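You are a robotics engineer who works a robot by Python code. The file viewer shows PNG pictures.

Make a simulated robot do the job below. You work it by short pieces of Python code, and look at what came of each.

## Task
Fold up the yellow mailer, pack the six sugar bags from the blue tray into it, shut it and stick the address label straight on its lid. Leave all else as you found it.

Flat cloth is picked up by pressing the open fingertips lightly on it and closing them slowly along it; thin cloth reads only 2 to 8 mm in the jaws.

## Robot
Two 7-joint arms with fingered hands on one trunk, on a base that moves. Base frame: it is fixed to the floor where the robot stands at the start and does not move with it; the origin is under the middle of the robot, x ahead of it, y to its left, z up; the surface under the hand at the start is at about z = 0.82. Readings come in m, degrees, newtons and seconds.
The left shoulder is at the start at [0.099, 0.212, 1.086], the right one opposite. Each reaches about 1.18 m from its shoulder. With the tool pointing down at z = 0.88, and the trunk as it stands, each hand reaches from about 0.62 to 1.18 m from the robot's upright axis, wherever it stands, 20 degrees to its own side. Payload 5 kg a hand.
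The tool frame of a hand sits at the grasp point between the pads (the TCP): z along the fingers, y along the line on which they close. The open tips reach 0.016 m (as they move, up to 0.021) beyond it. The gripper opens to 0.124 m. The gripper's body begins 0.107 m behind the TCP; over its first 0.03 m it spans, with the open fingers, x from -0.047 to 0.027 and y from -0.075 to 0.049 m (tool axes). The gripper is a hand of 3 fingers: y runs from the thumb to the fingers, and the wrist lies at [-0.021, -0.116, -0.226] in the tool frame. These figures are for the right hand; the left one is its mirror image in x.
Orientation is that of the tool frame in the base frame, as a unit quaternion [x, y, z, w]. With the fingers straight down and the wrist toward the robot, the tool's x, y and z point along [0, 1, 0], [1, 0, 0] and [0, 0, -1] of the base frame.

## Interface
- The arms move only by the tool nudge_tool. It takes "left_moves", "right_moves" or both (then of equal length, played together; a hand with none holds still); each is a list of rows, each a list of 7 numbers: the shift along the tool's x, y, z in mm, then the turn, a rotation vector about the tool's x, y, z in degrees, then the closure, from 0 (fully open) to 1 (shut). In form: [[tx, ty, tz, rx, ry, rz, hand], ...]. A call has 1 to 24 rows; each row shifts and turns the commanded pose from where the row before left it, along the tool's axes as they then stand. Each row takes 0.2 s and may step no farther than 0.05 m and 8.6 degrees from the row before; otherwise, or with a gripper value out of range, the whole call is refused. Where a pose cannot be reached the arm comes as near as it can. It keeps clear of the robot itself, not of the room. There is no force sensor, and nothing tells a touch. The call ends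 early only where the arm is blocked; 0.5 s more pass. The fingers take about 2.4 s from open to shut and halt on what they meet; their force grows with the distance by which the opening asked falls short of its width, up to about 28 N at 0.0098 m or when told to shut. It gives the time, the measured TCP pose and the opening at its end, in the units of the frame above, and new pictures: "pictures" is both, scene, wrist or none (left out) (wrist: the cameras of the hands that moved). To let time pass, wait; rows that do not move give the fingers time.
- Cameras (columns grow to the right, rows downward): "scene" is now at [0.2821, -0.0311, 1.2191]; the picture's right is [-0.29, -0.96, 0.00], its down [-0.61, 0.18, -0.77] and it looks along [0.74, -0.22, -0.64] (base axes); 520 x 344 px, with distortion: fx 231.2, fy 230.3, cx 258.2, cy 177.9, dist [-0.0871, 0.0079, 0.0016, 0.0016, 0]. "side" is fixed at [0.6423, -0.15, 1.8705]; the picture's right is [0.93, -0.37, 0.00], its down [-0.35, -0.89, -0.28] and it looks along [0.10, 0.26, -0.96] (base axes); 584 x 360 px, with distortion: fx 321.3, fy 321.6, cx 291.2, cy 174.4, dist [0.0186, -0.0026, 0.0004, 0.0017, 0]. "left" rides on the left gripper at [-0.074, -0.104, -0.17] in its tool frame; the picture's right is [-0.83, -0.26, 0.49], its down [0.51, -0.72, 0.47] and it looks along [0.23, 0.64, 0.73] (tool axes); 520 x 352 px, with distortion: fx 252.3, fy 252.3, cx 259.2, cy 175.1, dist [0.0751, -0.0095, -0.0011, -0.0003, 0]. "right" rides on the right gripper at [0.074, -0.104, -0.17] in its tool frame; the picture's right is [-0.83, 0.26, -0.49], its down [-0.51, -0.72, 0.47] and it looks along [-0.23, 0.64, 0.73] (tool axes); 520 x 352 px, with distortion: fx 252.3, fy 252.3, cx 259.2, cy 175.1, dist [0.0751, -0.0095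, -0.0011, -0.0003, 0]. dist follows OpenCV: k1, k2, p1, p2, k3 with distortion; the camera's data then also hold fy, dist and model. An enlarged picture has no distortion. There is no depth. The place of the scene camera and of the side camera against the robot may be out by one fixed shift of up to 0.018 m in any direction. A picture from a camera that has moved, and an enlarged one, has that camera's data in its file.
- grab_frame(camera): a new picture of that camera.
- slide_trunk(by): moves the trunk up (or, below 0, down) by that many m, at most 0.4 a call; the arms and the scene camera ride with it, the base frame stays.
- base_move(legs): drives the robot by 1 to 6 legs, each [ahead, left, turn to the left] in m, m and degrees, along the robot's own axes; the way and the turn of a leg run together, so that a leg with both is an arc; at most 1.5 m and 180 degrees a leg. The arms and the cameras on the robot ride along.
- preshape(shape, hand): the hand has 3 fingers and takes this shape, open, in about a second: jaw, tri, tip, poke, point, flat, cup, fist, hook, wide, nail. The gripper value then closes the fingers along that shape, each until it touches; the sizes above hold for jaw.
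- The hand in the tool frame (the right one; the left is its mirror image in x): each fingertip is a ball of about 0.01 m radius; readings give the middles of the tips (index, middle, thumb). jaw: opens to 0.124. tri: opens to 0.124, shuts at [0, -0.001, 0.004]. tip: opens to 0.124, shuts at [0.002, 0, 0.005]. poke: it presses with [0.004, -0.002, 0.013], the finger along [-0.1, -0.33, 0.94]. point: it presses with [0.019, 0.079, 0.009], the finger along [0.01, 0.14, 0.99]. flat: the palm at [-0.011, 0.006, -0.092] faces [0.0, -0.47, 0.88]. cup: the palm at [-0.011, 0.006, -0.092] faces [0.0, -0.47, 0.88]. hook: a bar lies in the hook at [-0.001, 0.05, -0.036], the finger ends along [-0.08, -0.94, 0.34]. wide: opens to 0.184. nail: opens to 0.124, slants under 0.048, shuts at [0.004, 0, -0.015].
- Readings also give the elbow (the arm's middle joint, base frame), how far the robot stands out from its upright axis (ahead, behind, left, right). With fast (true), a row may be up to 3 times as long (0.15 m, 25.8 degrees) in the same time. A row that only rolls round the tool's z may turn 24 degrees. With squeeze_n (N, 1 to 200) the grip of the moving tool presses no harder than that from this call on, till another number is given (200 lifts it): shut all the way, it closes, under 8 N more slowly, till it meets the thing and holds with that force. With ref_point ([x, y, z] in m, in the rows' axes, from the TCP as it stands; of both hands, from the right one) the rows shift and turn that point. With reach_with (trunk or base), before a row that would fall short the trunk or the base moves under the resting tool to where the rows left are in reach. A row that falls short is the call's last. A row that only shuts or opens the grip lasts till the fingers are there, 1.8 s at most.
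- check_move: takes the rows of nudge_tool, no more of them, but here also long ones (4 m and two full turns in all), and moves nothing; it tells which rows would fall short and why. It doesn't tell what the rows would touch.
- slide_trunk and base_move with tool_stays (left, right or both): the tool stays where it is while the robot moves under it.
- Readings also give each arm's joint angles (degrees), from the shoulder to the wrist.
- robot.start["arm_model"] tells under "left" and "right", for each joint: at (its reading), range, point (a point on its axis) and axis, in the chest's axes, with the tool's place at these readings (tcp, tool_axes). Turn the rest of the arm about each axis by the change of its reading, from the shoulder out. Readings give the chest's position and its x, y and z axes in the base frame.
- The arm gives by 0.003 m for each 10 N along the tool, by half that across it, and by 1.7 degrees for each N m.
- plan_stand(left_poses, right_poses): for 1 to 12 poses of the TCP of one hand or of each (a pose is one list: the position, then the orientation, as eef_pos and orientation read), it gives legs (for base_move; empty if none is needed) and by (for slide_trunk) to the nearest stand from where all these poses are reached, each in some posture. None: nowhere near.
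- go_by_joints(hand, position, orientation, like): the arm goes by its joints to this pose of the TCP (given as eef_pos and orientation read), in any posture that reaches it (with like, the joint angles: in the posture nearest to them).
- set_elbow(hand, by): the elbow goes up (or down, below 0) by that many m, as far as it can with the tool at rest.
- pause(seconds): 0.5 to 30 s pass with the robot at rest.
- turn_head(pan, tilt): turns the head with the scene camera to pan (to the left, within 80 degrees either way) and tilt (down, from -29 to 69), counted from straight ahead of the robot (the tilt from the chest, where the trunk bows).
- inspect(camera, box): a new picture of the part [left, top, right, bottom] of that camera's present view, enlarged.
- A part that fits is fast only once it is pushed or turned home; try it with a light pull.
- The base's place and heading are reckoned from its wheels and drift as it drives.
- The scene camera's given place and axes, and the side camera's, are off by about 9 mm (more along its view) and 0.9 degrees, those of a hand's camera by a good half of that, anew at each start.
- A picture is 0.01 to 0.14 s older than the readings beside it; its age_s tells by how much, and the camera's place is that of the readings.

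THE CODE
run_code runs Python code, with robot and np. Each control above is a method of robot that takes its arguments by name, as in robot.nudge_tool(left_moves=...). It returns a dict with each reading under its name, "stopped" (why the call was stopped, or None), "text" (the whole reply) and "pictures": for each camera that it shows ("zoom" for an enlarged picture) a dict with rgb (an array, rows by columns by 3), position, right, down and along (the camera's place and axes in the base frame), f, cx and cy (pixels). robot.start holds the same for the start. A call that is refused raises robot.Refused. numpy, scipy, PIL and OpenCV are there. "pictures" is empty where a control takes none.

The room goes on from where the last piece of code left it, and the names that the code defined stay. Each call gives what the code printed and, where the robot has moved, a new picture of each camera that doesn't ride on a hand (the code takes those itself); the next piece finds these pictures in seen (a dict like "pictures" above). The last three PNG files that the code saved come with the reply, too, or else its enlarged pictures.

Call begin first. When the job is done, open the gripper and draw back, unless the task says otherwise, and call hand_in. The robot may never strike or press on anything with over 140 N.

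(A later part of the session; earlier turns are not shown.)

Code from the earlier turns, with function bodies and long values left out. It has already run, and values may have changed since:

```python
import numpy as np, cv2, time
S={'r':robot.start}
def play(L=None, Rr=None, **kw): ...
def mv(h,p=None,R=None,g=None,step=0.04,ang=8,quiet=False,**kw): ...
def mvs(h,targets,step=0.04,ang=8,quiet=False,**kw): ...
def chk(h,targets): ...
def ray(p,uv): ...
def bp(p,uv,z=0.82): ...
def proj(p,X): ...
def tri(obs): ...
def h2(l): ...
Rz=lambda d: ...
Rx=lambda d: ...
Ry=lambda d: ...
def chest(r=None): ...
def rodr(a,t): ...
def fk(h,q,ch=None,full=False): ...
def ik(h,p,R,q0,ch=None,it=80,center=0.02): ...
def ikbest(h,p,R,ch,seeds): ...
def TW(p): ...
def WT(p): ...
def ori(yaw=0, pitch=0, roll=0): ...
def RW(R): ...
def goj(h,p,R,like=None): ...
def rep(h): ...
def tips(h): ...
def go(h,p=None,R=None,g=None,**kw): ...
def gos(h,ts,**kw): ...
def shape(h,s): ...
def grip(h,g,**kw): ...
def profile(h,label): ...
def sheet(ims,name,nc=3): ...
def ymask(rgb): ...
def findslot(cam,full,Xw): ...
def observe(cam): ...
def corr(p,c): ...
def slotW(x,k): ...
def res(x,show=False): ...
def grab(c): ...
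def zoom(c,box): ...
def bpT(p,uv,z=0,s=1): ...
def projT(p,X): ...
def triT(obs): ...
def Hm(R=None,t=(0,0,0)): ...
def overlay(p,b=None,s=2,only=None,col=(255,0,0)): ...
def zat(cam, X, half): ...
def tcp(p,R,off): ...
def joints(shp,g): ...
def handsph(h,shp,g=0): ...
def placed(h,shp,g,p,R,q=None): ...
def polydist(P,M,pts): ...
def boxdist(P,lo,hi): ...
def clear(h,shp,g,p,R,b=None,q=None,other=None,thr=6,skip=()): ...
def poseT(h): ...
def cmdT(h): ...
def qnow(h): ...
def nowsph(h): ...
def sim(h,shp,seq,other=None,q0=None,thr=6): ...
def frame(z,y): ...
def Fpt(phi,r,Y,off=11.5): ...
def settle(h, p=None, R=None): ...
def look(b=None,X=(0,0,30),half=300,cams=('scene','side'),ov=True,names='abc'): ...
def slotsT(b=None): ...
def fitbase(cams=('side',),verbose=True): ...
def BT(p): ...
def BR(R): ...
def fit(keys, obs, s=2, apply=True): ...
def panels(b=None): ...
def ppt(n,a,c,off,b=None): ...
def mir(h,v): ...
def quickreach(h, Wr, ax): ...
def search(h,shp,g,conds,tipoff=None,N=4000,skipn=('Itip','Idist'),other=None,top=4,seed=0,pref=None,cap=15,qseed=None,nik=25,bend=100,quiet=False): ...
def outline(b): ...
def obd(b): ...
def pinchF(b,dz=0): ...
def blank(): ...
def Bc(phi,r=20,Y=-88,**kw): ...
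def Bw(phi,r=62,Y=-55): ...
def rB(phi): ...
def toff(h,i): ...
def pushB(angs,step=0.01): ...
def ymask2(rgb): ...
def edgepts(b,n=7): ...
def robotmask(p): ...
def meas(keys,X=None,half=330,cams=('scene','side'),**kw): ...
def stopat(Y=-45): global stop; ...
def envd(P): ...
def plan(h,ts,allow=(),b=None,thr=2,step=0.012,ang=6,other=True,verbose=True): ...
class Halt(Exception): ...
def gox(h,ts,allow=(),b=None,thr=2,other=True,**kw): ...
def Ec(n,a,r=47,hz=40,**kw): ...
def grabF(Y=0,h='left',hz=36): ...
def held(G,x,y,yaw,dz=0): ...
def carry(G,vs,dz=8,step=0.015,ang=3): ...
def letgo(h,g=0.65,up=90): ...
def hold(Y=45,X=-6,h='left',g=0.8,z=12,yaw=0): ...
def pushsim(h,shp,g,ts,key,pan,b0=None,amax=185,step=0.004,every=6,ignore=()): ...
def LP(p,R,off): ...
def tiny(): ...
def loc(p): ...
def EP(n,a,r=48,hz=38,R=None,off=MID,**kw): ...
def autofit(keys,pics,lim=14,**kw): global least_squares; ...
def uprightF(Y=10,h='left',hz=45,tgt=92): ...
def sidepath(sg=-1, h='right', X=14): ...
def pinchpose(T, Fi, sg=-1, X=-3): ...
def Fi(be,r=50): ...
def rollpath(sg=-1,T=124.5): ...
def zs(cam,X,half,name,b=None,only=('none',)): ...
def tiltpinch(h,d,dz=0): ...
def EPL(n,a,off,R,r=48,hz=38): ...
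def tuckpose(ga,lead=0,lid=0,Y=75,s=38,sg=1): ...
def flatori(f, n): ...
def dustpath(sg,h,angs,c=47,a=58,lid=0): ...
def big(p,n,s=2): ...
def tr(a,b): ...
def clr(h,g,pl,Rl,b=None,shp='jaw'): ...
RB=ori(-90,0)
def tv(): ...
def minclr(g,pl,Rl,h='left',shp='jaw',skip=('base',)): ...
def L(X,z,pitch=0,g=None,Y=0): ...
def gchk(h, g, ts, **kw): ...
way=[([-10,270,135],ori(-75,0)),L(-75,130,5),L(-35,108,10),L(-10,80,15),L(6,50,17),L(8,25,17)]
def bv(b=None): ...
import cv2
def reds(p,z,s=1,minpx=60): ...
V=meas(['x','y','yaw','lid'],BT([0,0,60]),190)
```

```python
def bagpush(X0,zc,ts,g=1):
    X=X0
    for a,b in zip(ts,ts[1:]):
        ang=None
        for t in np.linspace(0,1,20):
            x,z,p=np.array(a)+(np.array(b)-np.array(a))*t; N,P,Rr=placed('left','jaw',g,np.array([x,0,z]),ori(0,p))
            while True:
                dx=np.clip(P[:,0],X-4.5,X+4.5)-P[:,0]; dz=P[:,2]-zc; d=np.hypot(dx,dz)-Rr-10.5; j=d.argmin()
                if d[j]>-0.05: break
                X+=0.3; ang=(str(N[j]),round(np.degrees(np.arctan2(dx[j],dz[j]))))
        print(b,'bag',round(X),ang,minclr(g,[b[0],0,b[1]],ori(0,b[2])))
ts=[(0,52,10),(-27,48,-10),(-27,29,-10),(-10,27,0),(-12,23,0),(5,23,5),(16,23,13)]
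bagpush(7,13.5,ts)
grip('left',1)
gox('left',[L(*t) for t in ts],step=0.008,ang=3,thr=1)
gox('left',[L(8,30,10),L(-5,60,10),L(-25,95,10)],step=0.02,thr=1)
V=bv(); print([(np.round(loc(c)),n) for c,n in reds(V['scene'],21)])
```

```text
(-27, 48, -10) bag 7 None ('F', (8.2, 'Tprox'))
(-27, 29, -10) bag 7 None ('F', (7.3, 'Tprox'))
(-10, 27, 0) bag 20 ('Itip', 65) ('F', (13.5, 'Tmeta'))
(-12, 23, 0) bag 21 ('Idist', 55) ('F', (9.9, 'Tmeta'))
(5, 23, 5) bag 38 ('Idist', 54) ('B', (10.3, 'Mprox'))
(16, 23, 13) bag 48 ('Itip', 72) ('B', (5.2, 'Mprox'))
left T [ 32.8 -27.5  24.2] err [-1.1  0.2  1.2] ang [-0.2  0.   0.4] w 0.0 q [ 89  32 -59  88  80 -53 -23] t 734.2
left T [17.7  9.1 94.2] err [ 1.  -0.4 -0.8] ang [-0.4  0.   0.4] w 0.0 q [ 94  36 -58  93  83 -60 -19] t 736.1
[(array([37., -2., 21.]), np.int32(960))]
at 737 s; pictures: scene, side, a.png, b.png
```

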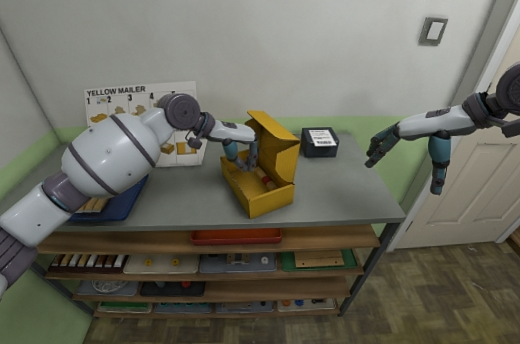

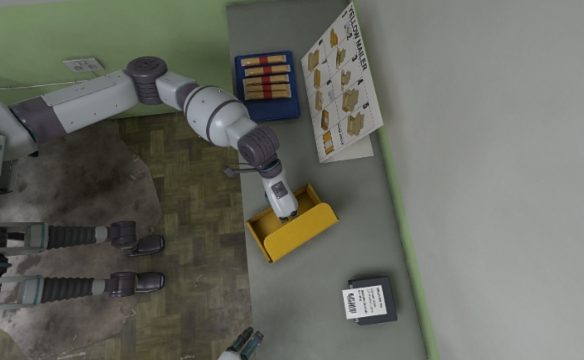

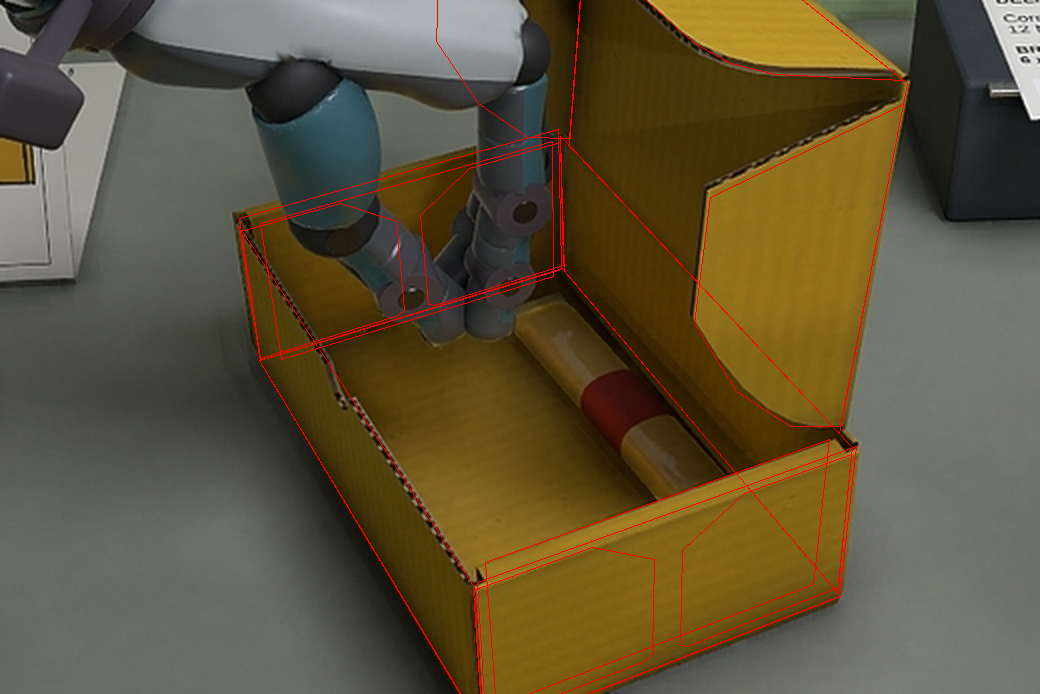

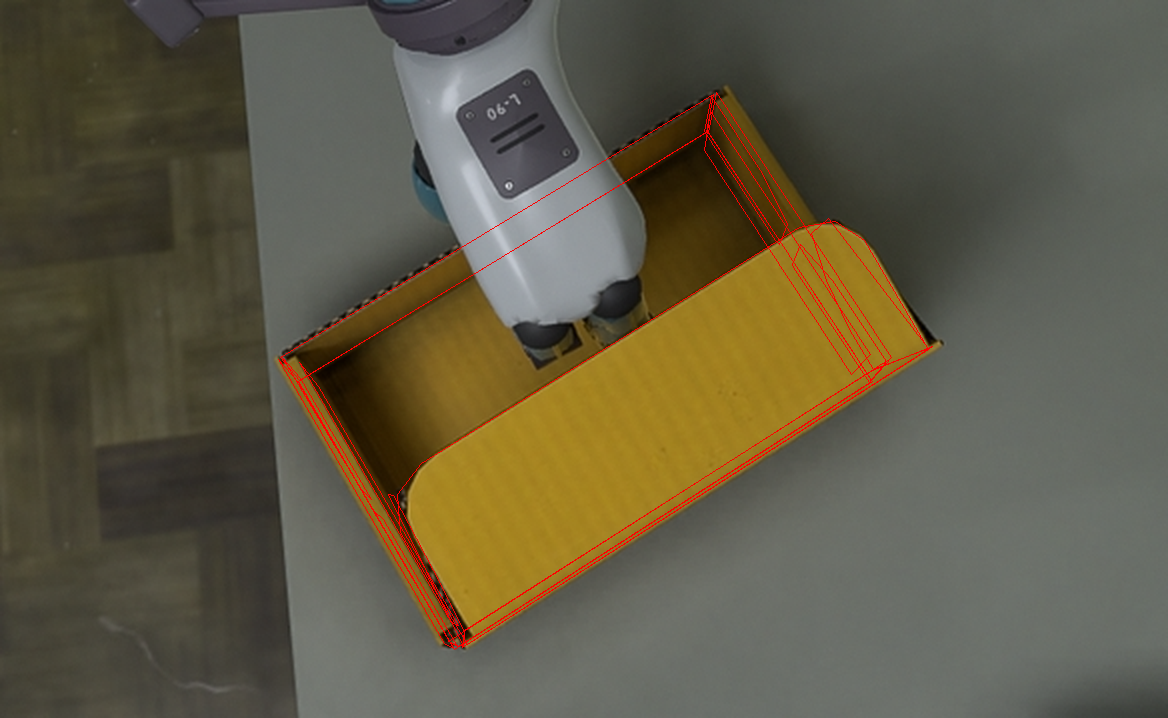

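```python
print(np.round([loc(t) for t in tips('left')],1), np.round(loc(poseT('left')[0]),1))
ts=[(-5,60,10),(8,30,10),(10,23,12),(20,23,19),(28,23.5,26)]
bagpush(37,13.5,ts)
gox('left',[L(*t) for t in ts[:2]],step=0.02,thr=1); gox('left',[L(*t) for t in ts[2:]],step=0.008,ang=3,thr=1)
OUT=[L(-5,62,12),L(-25,95,10),L(-65,125,5)]
gox('left',[L(18,32,20)]+OUT,step=0.025,thr=1)
V=bv(); print([(np.round(loc(c)),n) for c,n in reds(V['scene'],21)])
pa=zat('side',[10,500,10],260); big(pa,'b.png'); print([(np.round(c,1),n) for c,n in reds(pa,20)])
```

```text
[[-18.3  -7.   89.8]
 [-20.4  17.4  91. ]
 [-31.4   2.   89.8]] [-24.2   0.8  94.2]
(8, 30, 10) bag 37 None ('B', (10.9, 'Mprox'))
(10, 23, 12) bag 42 ('Itip', 73) ('B', (10.4, 'Mprox'))
(20, 23, 19) bag 52 ('Itip', 70) ('B', (6.1, 'Mprox'))
(28, 23.5, 26) bag 60 ('Itip', 65) ('lid', (4.4, 'Mprox'))
left T [ 31.  -20.5  31. ] err [0.5 0.  1. ] ang [-0.3  0.2  0.3] w 0.0 q [ 91  32 -60  88  80 -56 -22] t 740.2
left T [ 39.9 -39.2  24.1] err [ 1.  -0.5  0.6] ang [-0.1 -0.1  0.4] w 0.0 q [ 83  33 -54  89  87 -43 -33] t 742.3
left T [  0.7  44.3 123.9] err [ 0.7 -1.5 -1.1] ang [-0.  -0.1  0. ] w 0.0 q [ 98  39 -59  95  85 -66 -17] t 744.4
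[(array([49., -2., 21.]), np.int32(832))]
[(array([  7.7, 608.2,  20. ]), np.int32(1022)), (array([ 18.1, 564.4,  20. ]), np.int32(1027)), (array([  7.5, 523. ,  20. ]), np.int32(1061)), (array([  8.2, 491.7,  20. ]), np.int32(801)), (array([  8.3, 462. ,  20. ]), np.int32(1030))]
at 746 s; pictures: scene, side, a.png, b.png
```

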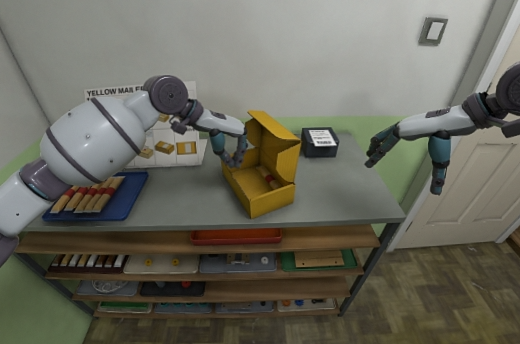

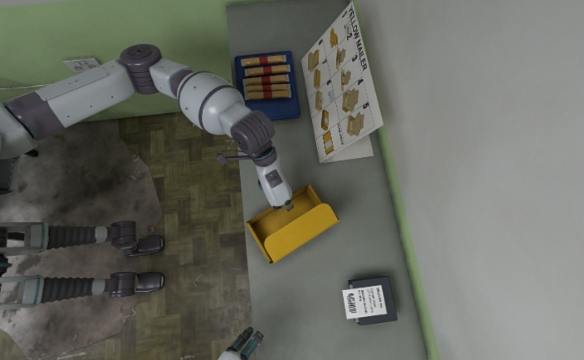

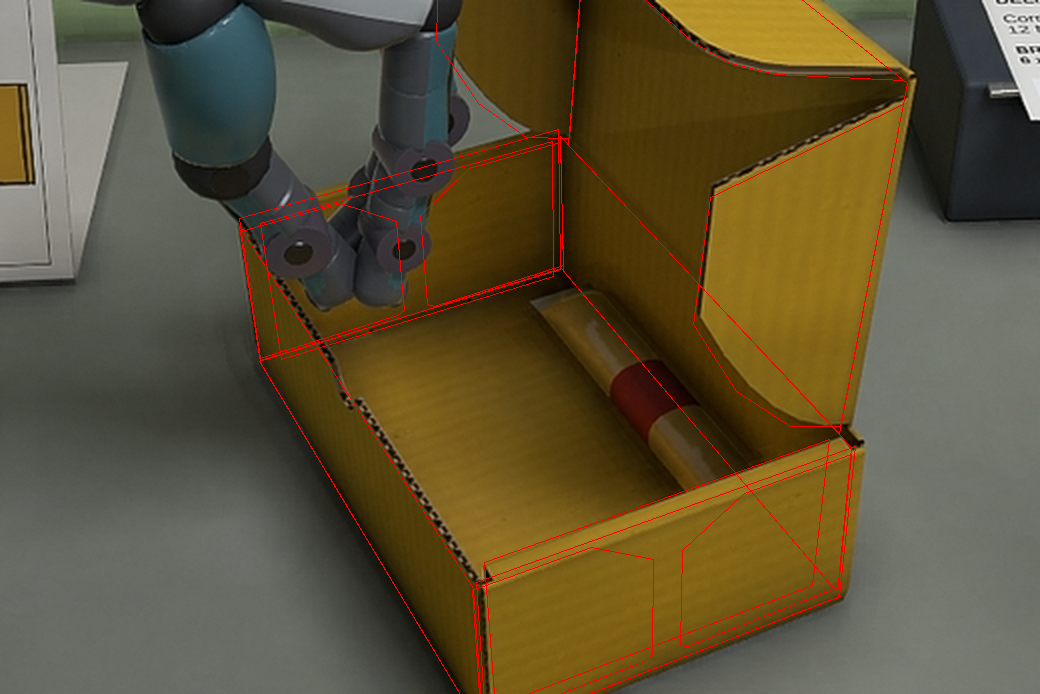

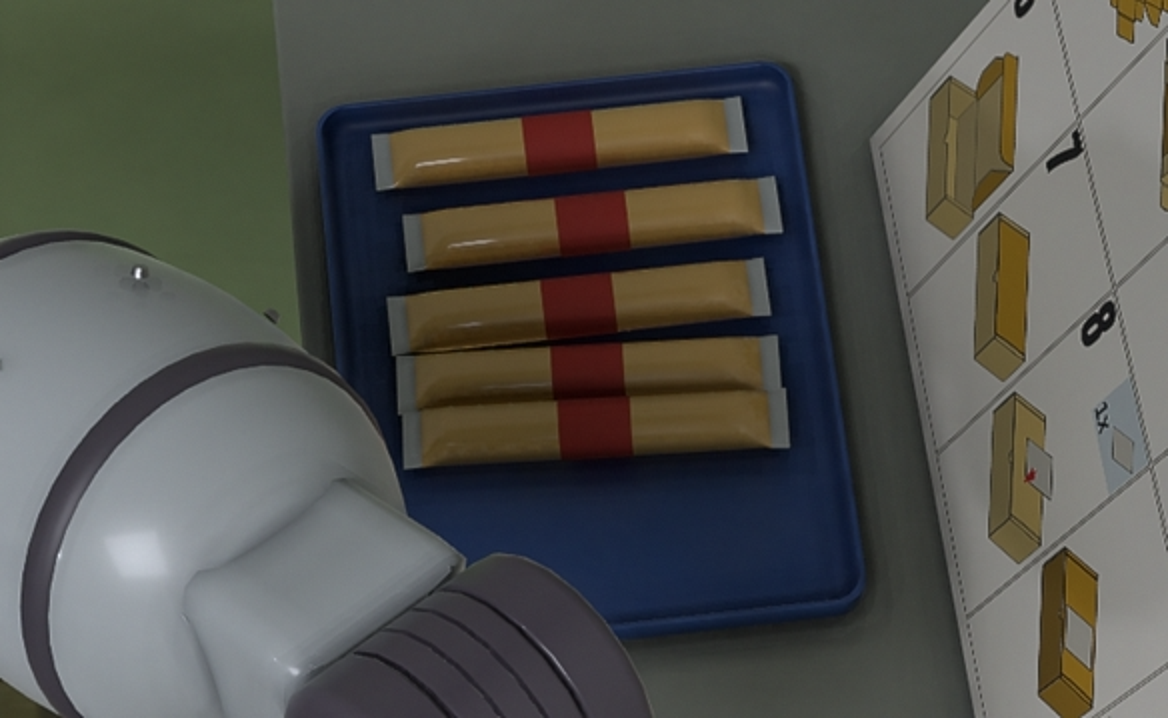

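```python
def totray(X,Y,z=60):
    gox('left',[([-10,270,135],ori(-75,0),0.7),([X,Y,z+25],RB,0.7)],step=0.03); settle('left')
    go('left',[X,Y,z],RB,step=0.012,quiet=True)
def tp(): print('   tips',np.round(tips('left'),1).tolist())
totray(9,448,45); tp()
go('left',[9,448,35],RB,step=0.004); tp()
gos('left',[([9,440,33],RB),([9,413,31],RB)],step=0.005); tp()
tv()
```

```text
left T [  5.4 448.9  70. ] err [-3.6  0.9  0. ] ang [-0.2 -0.1  0.3] w 0.0351 q [ 96  52 -52  62 106 -94 -83] t 751.2
   tips [[2.1, 417.3, 39.9], [27.4, 417.2, 39.9], [10.6, 474.5, 41.1]]
left T [ 11.5 446.1  36.1] err [ 2.5 -1.9  1.1] ang [ 0.1  0.2 -0.1] w 0.0368 q [ 94  50 -52  59 104 -93 -85] t 754.6
   tips [[2.7, 418.7, 31.1], [28.0, 418.5, 31.1], [11.8, 475.2, 33.8]]
left T [  9.9 413.4  34.7] err [0.9 0.4 3.7] ang [ 0.5 -0.1 -0.1] w 0.037 q [ 95  51 -54  64 105 -90 -81] t 756.7
   tips [[1.1, 386.0, 29.5], [26.4, 385.8, 29.6], [10.6, 442.3, 31.0]]
at 757 s; pictures: scene, side, a.png, b.png
```

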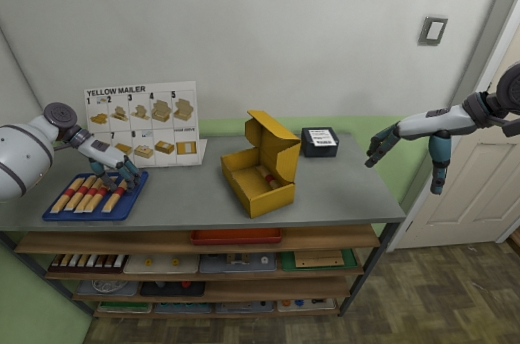

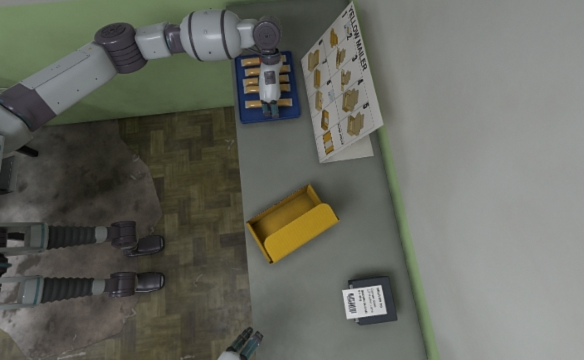

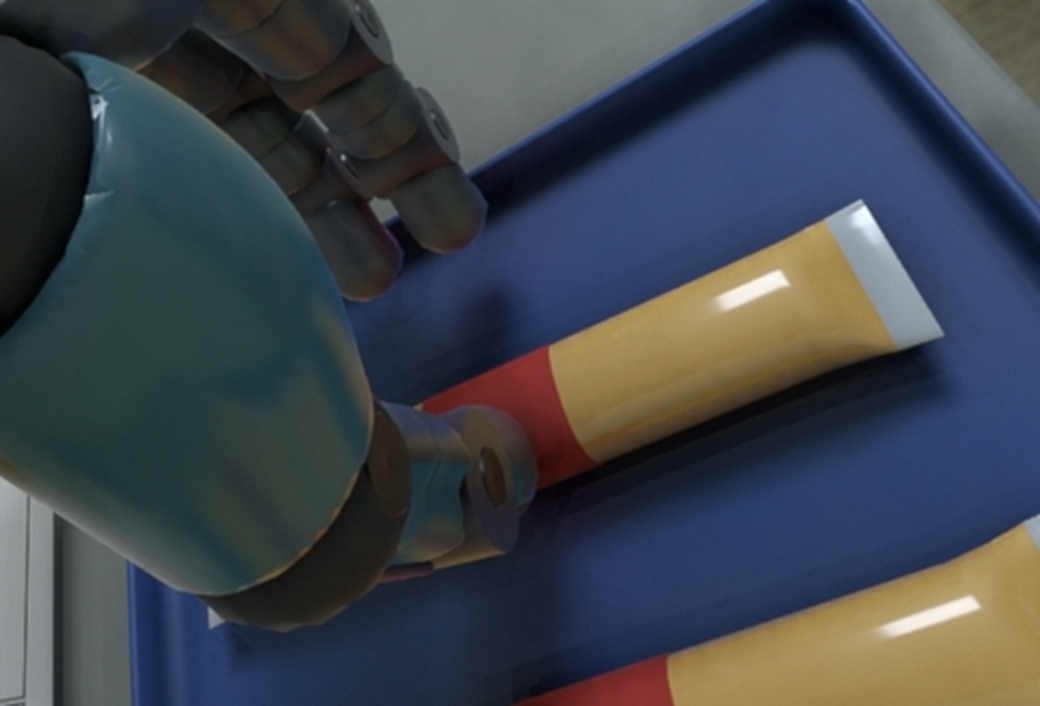

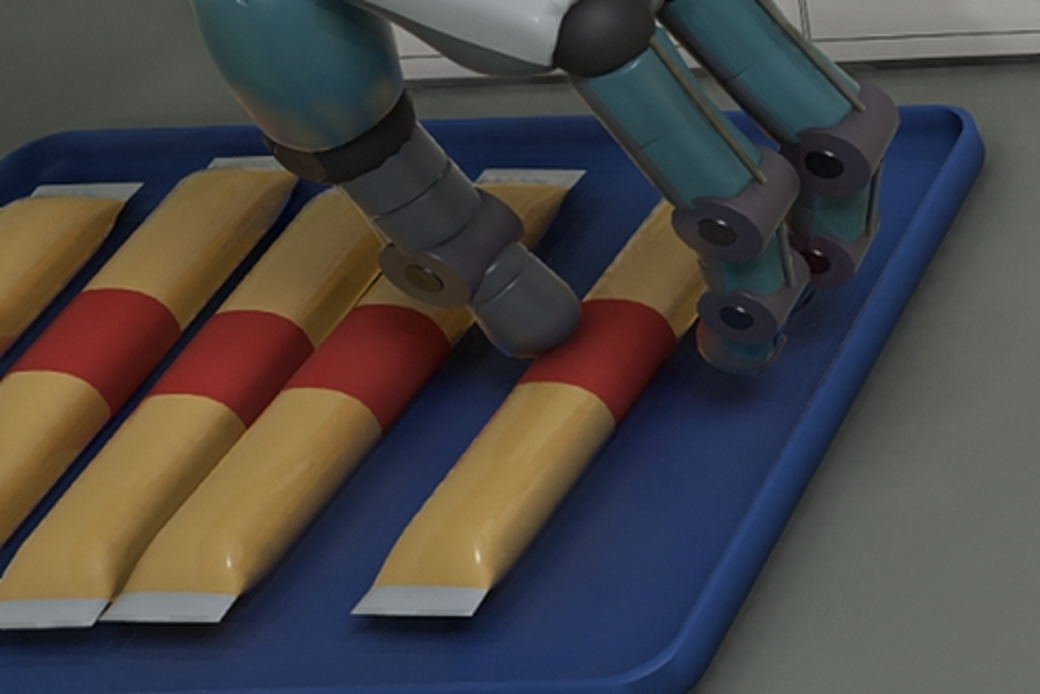

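```python
pb=zat('scene',[10,440,20],120); c=np.mean([bpT(pb,u,12.5,2) for u in [(352,614),(474,616)]],0); print(c,[(np.round(c,1),n) for c,n in reds(pb,21)])
def pick(X,Y,z=20):
    gos('left',[(cmdT('left')[0]+[0,3,9],RB),([X,Y,38],RB),([X,Y,z],RB)],step=0.006); tp()
    grip('left',1,squeeze_n=10); rep('left'); tp()
    gos('left',[([X,Y,45],RB)],step=0.008); gos('left',[([X,min(Y,420),105],RB)],step=0.025)
pick(8,c[1])
meas(['x','y','yaw','lid'],BT([0,0,60]),190)
def tobox(): 
    gos('left',[([-10,270,135],ori(-75,0)),L(-75,130,5),L(-35,108,10)],step=0.025); settle('left')
tobox(); V=bv()
```

```text
[-76.7031 435.2309  12.5   ] [(array([ 15.9, 558.9,  21. ]), np.int32(2876)), (array([  5.4, 421.9,  21. ]), np.int32(2508)), (array([  6.5, 500.9,  21. ]), np.int32(5491))]
left T [  9.7 433.5  21.1] err [ 1.7 -1.7  1.1] ang [-0.1  0.2  0.1] w 0.0355 q [ 94  50 -53  61 105 -91 -84] t 761.5
   tips [[1.1, 406.1, 16.2], [26.4, 406.0, 16.2], [10.3, 462.4, 17.1]]
left T [ 10.1 433.4  20.6] err [ 2.1 -1.8  0.6] ang [ 0.1  0.2 -0. ] w 0.024 q [ 94  50 -53  61 104 -91 -84] t 762.6
   tips [[0.8, 413.3, 15.4], [26.5, 411.5, 15.8], [10.7, 456.2, 17.8]]
left T [  9.8 434.1  43.7] err [ 1.8 -1.2 -1.3] ang [-0.   0.3 -0. ] w 0.022 q [ 95  51 -54  62 106 -92 -83] t 763.9
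left T [ 10.3 419.1 104.6] err [ 2.3 -0.9 -0.4] ang [ 0.1  0.4 -0. ] w 0.022 q [ 99  51 -52  64 105 -96 -78] t 765.0
x=27.9(0.3) y=-15.1(0.2) yaw=-65.0(0.1) lid=-5.7(0.1) med res 0.60 n 329
left T [ 13.3  16.6 107.5] err [ 0.3  0.1 -0.5] ang [ 0.1  0.3 -0.2] w 0.0222 q [ 95  37 -58  94  84 -62 -19] t 771.1
at 773 s; pictures: scene, side, a.png, b.png
```

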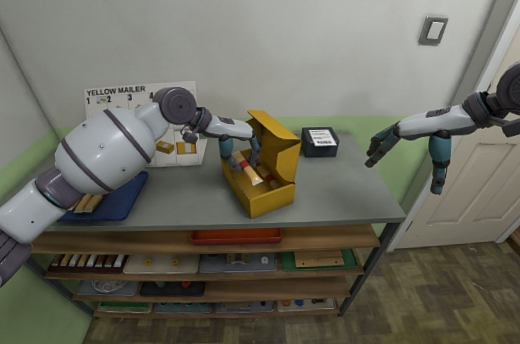

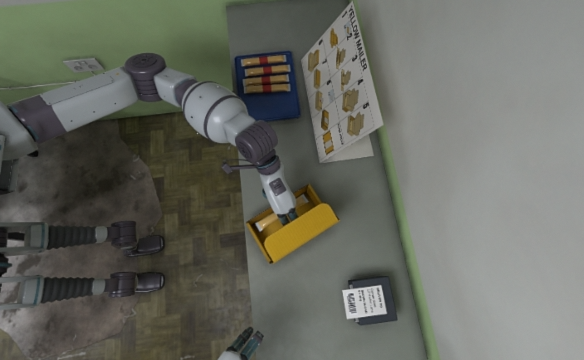

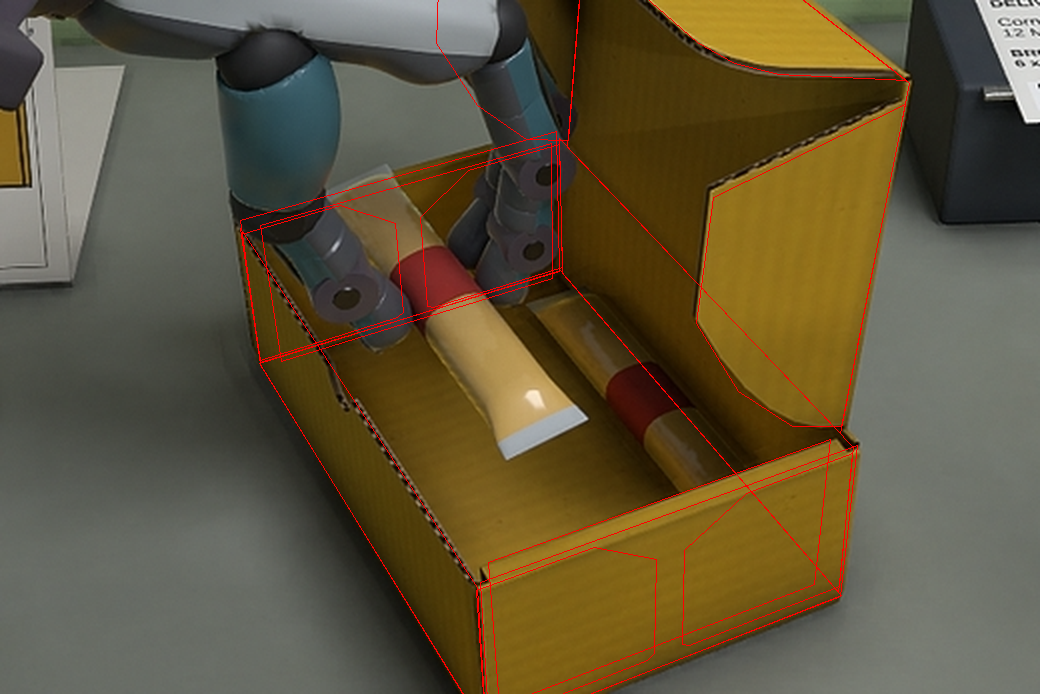

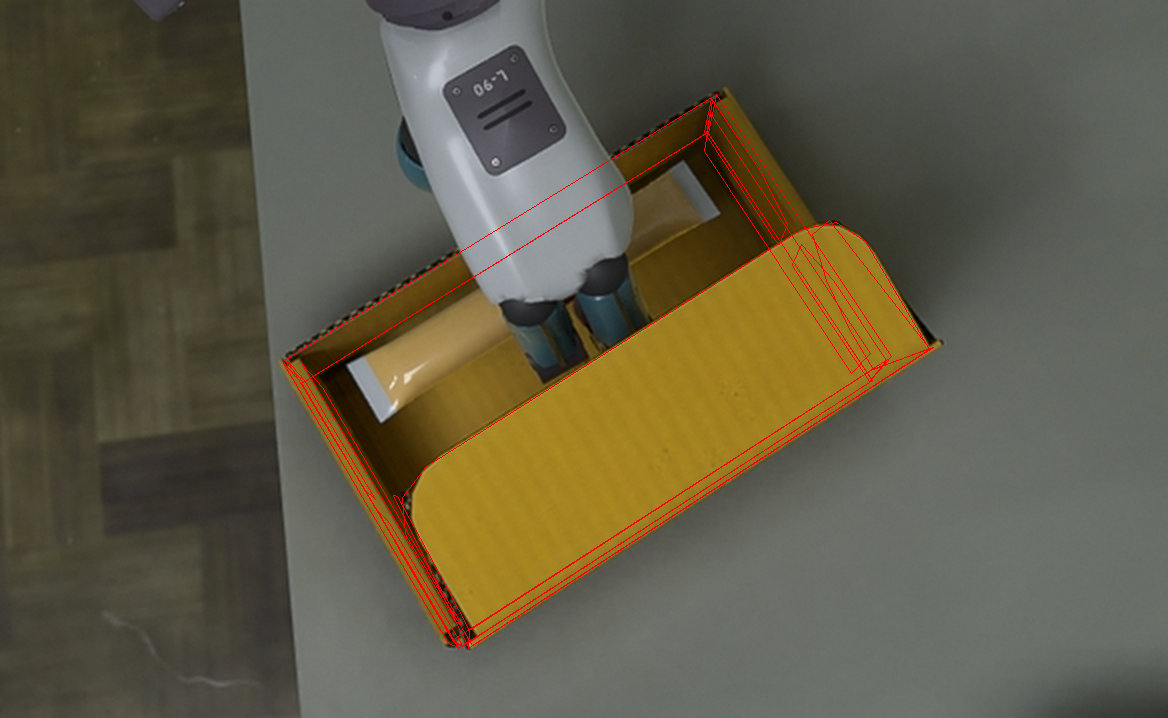

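```python
gos('left',[L(-10,80,15,Y=3),L(6,50,17,Y=3)],step=0.02); gos('left',[L(7,28,17,Y=3)],step=0.008)
grip('left',0.73); gos('left',[L(4,52,17,Y=3)],step=0.008)
p=zat('scene',BT([0,0,40]),150); print([(np.round(loc(c)),n) for c,n in reds(p,21)])
grip('left',1)
gox('left',[L(*t) for t in [(0,52,10),(-25,48,-10),(-25,29,-10),(-10,25,0),(-3,23,3)]],step=0.01,ang=3,thr=1)
gox('left',[L(-9,30,3)]+OUT,step=0.025,thr=1)
V=bv(); print([(np.round(loc(c)),n) for c,n in reds(V['scene'],21)])
pa=zat('side',[10,500,10],260); big(pa,'b.png'); TR=sorted([c+[0.5,4.4,0] for c,n in reds(pa,20)],key=lambda c:c[1]); print(np.round(TR,1))
```

```text
left T [ 33.6 -20.8  49.9] err [ 0.4 -1.5 -0.1] ang [ 0.1  0.  -0. ] w 0.0222 q [ 89  34 -57  90  83 -51 -24] t 776.0
left T [ 33.4 -23.5  27.4] err [-0.2 -3.3 -0.6] ang [ 0.1  0.  -0. ] w 0.0221 q [ 88  34 -58  89  83 -50 -26] t 777.0
left T [ 32.1 -19.5  51.4] err [-0.2 -2.  -0.6] ang [ 0.1  0.  -0. ] w 0.0326 q [ 89  34 -57  90  83 -52 -24] t 779.5
[(array([43., -4., 21.]), np.int32(993)), (array([ 8., -1., 21.]), np.int32(1726))]
left T [ 26.5 -12.8  24.7] err [-0.1 -0.4  1.7] ang [ 0.1 -0.   0.1] w 0.0 q [ 94  32 -64  87  78 -61 -18] t 785.4
left T [ -0.2  43.8 123.8] err [-0.2 -1.9 -1.2] ang [-0.2 -0.1  0. ] w 0.0 q [ 98  39 -59  96  85 -66 -17] t 787.8
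[(array([36., -1., 21.]), np.int32(1687))]
[[  8.7 493.1  20. ]
 [  8.2 527.3  20. ]
 [ 18.6 568.6  20. ]
 [  8.2 612.3  20. ]]
at 789 s; pictures: scene, side, a.png, b.png
```

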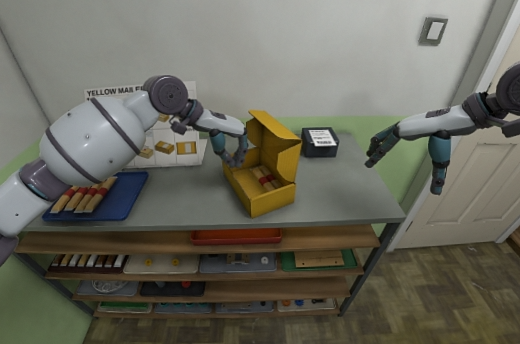

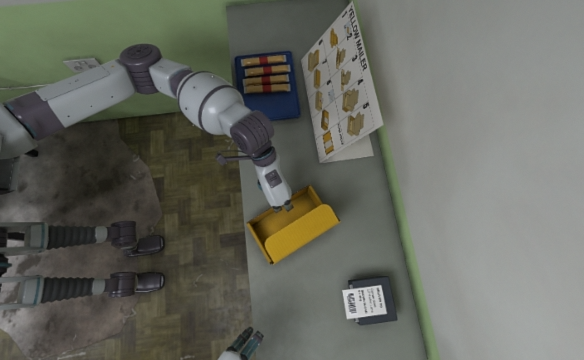

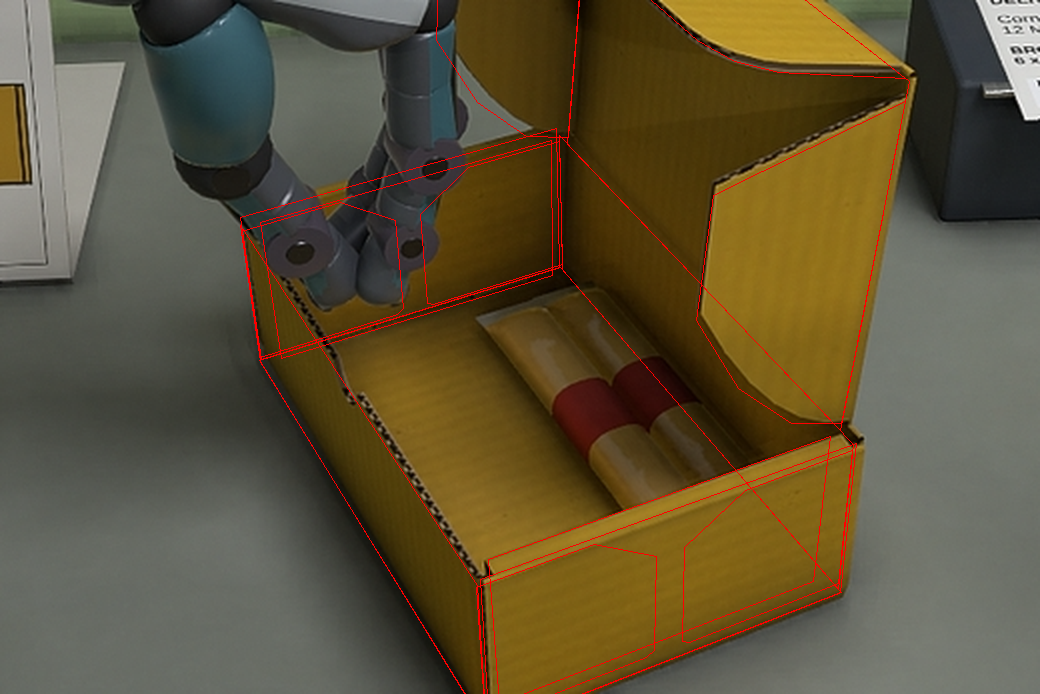

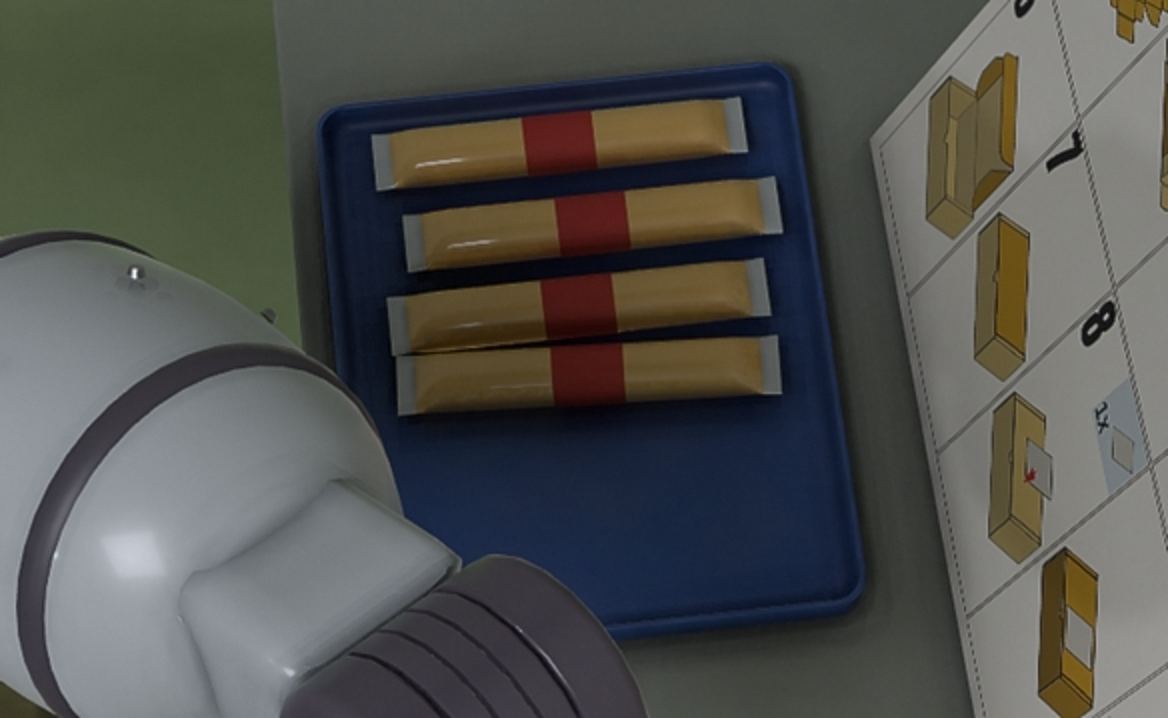

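```python
def seals(p):
    im=p['rgb'].astype(float); mx=im.max(2); mn=im.min(2); m=((mx-mn)<0.22*mx)&(mx>85)
    m=cv2.morphologyEx(m.astype(np.uint8),cv2.MORPH_OPEN,np.ones((3,3),np.uint8)); n,lab,st,ce=cv2.connectedComponentsWithStats(m); out=[]
    for i in range(1,n):
        c=bpT(p,ce[i],12.5)
        if 150<st[i,4]<2500 and -90<c[0]<-45 and 375<c[1]<645: out.append(c)
    return sorted(out,key=lambda c:c[1])
def drag(X,Yb,off=12,z=35,d=35):
    Y=Yb+off-29; totray(X,Y,45); go('left',[X,Y,z],RB,step=0.004,quiet=True); tp()
    gos('left',[([X,Y-8,z-2],RB),([X,Y-d,z-4],RB)],step=0.005); tp()
    pb=zat('scene',[0,Yb-15,20],120); big(pb,'b.png'); s=seals(pb); print(np.round(s,1)); big(zoom('left',[130,140,430,343]),'a.png'); return s
s=drag(8.5,494)
```

```text
left T [  9.1 475.9  66.9] err [ 0.6 -1.1 -3.1] ang [-0.2 -0.4  0.1] w 0.0364 q [ 97  52 -52  57 105 -96 -86] t 794.7
   tips [[-2.1, 448.4, 33.4], [23.3, 447.7, 32.3], [7.9, 504.6, 33.5]]
left T [  8.4 441.3  35.4] err [-0.1 -0.7  4.4] ang [ 0.2  0.1 -0. ] w 0.0378 q [ 94  51 -52  61 104 -92 -84] t 799.4
   tips [[-1.1, 414.0, 31.0], [24.3, 413.3, 30.0], [8.8, 471.3, 32.5]]
[[-71.  460.3  12.5]
 [-72.3 527.2  12.5]
 [-61.7 568.8  12.5]]
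at 800 s; pictures: scene, side, b.png, a.png
```

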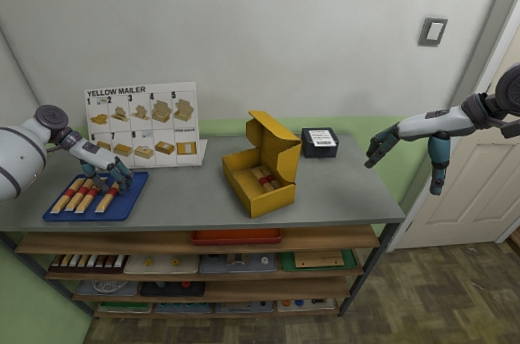

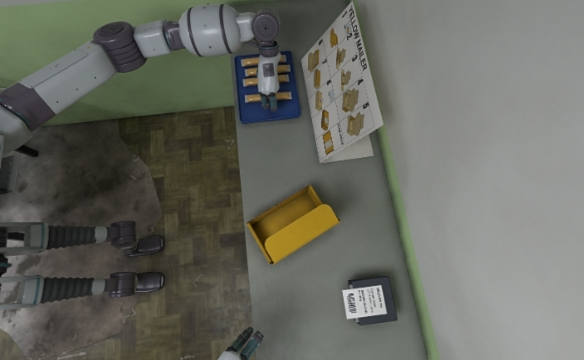

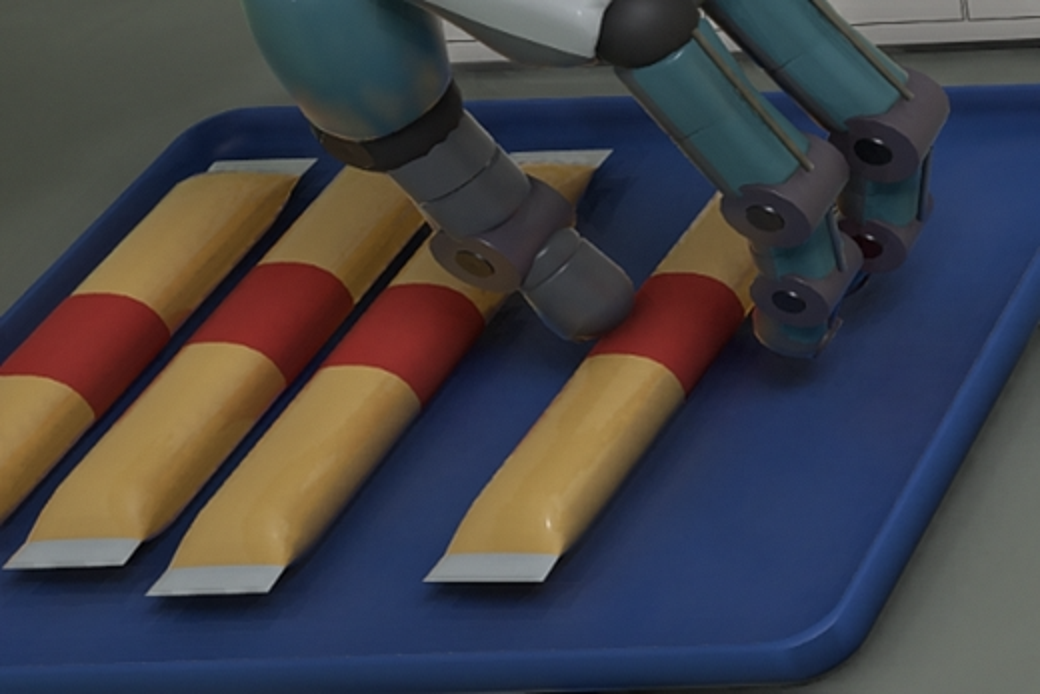

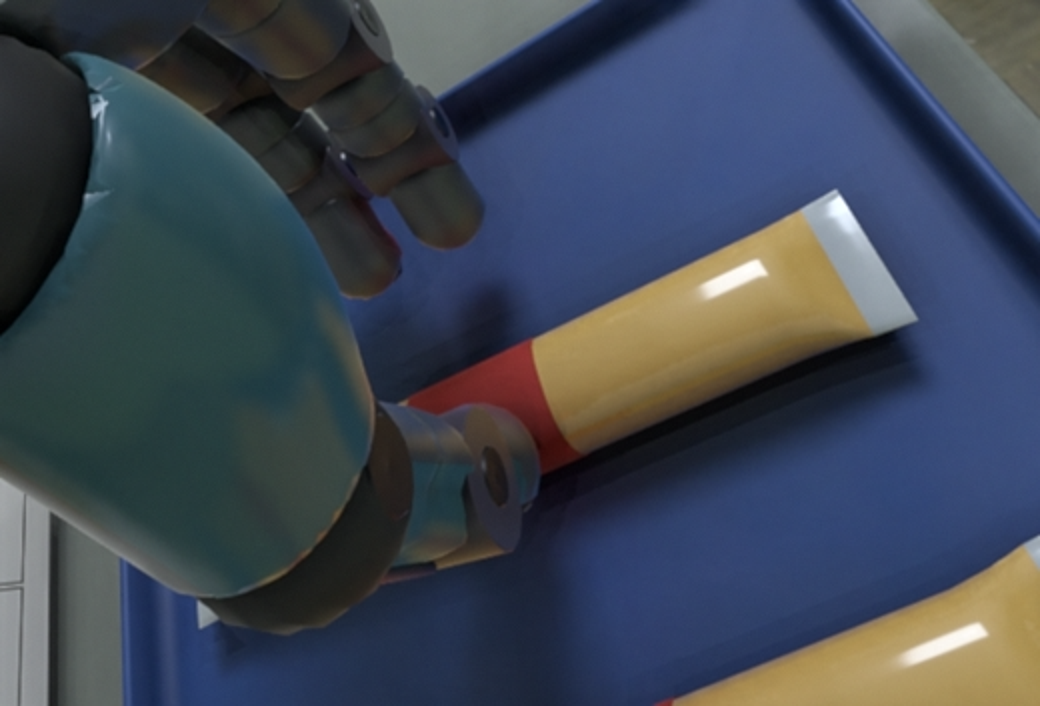

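```python
pick(8,s[0][1])
meas(['x','y','yaw','lid'],BT([0,0,60]),190)
assert S['r']['left_gripper_width']>0.015 if 'left_gripper_width' in S['r'] else True
tobox()
way=[L(-18,80,6,Y=1),L(-10,55,3,Y=1),L(-10,40,2,Y=1)]
print(gchk('left',0.83,way,thr=1), minclr(0.73,[-10,0,40],ori(0,2)))
V=bv()
```

```text
left T [  8.3 458.4  21.4] err [ 0.3 -1.9  1.4] ang [-0.   0.1 -0. ] w 0.0365 q [ 94  51 -53  58 105 -92 -87] t 804.1
   tips [[-1.2, 431.0, 17.1], [24.2, 430.4, 16.1], [8.3, 488.0, 17.4]]
left T [  8.3 458.5  21.1] err [ 0.3 -1.8  1.1] ang [-0.   0.1 -0. ] w 0.0246 q [ 94  51 -53  58 105 -92 -87] t 805.3
   tips [[-0.9, 437.3, 15.6], [24.4, 436.5, 17.3], [7.6, 480.1, 18.0]]
left T [  5.9 459.8  46. ] err [-2.1 -0.5  1. ] ang [-0.   0.1 -0. ] w 0.0211 q [ 95  51 -52  59 105 -94 -86] t 806.6
left T [  7.3 419.1 105.3] err [-0.7 -0.9  0.3] ang [ 0.1  0.1 -0. ] w 0.0211 q [ 98  52 -52  65 106 -95 -78] t 807.6
x=29.5(0.3) y=-17.3(0.2) yaw=-65.4(0.1) lid=-5.7(0.1) med res 0.58 n 335
left T [ 14.5  11.8 109.8] err [-0.5 -2.7  1.8] ang [-0.2  0.4  0. ] w 0.0215 q [ 96  37 -58  93  85 -61 -19] t 813.8
left plan: n=8 ok | near 
True ('F', (6.9, 'Tprox'))
at 816 s; pictures: scene, side, a.png, b.png
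```

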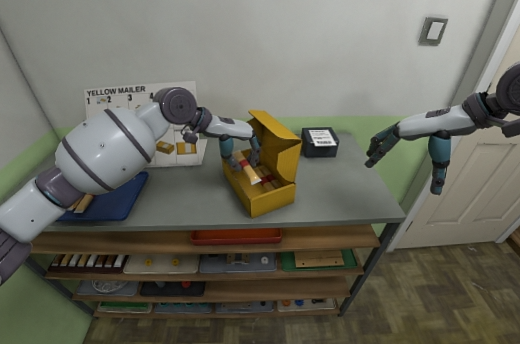

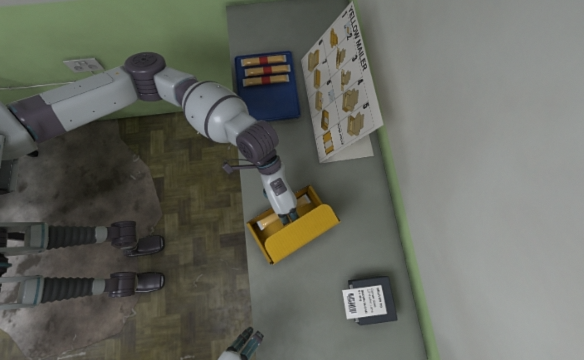

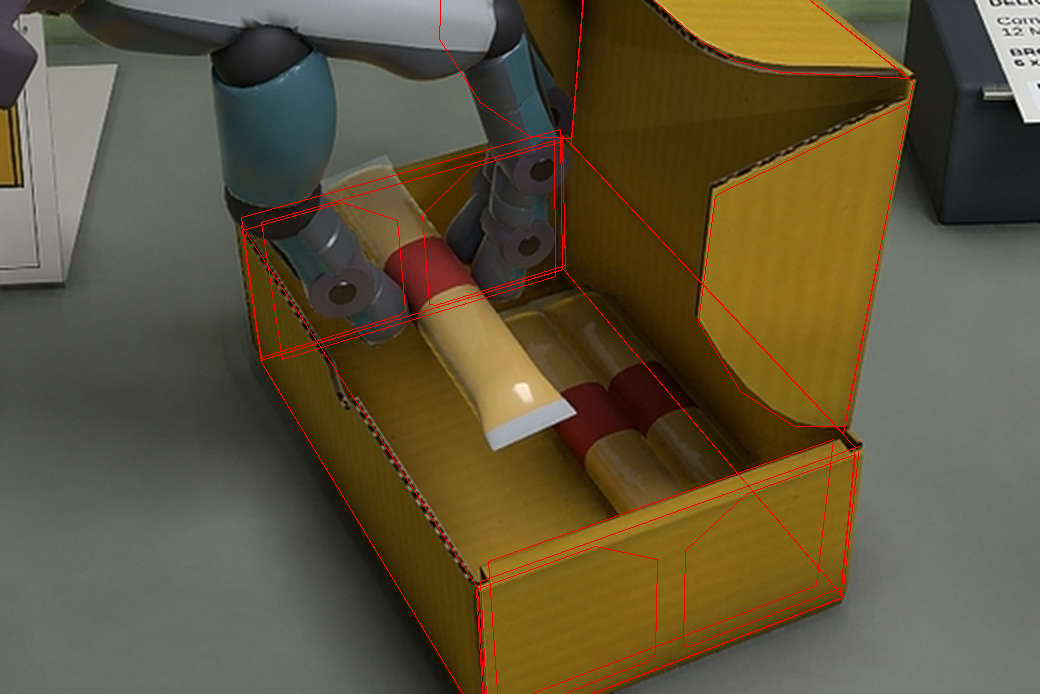

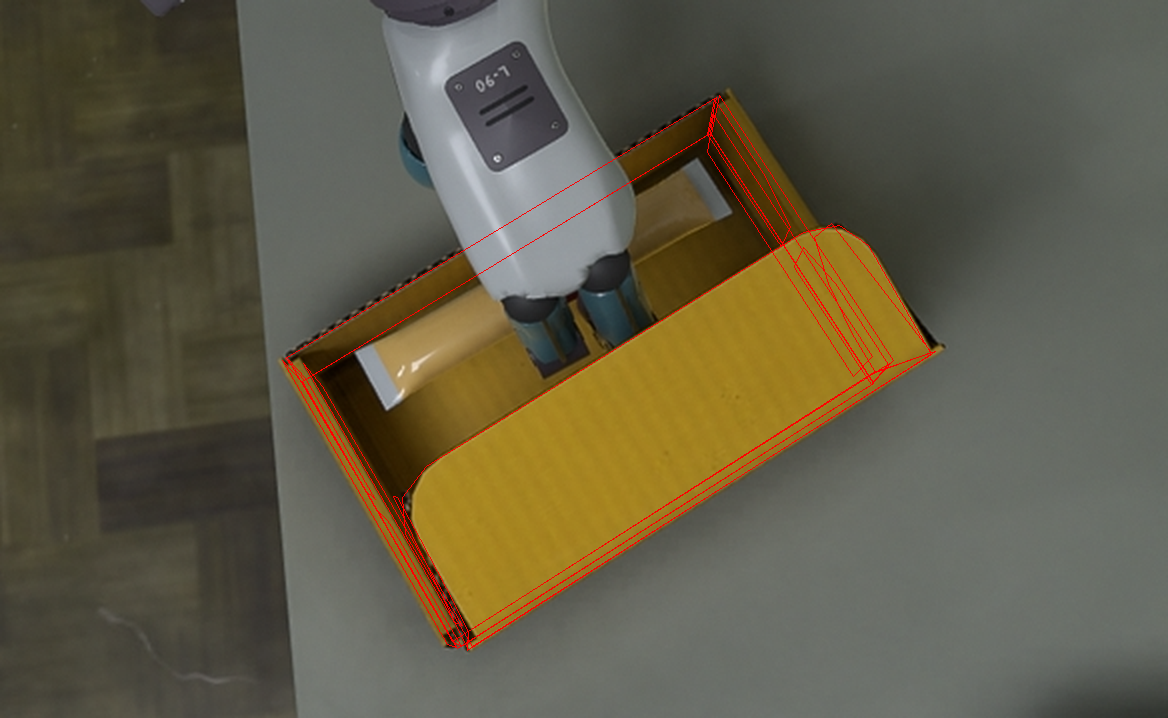

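```python
def L(X,z,pitch=0,g=None,Y=0,yaw=0): return (BT([X,Y,z]),BR(ori(yaw,pitch)),g) if g is not None else (BT([X,Y,z]),BR(ori(yaw,pitch)))
gos('left',[L(-18,80,6,Y=-1,yaw=2),L(-11,55,3,Y=-1,yaw=2)],step=0.02); gos('left',[L(-11,39,2,Y=-1,yaw=2)],step=0.008); print(np.round(loc(poseT('left')[0]),1))
grip('left',0.73)
def OUTW(): return [L(-25,95,10),L(-65,125,5)]
gox('left',[L(-9,62,5)]+OUTW(),step=0.02,thr=1)
V=bv(); print([(np.round(loc(c)),n) for c,n in reds(V['scene'],21)])
```

```text
left T [22.9 -5.6 56.1] err [-1.2  2.2  1.1] ang [ 0.  -0.  -0.1] w 0.0214 q [ 96  33 -63  89  79 -63 -16] t 819.0
left T [23.4 -6.2 38.7] err [-0.7  1.6 -0.3] ang [ 0.1  0.1 -0.1] w 0.0215 q [ 96  32 -64  88  78 -63 -16] t 819.8
[-12.7  -1.   38.7]
left T [  3.1  43.2 124.8] err [ 0.6  1.5 -0.2] ang [ 0.1 -0.1 -0.2] w 0.0353 q [ 98  39 -59  95  85 -66 -18] t 823.5
[(array([33., -1., 21.]), np.int32(1729)), (array([-17.,  -2.,  21.]), np.int32(1024))]
at 824 s; pictures: scene, side, a.png, b.png
```

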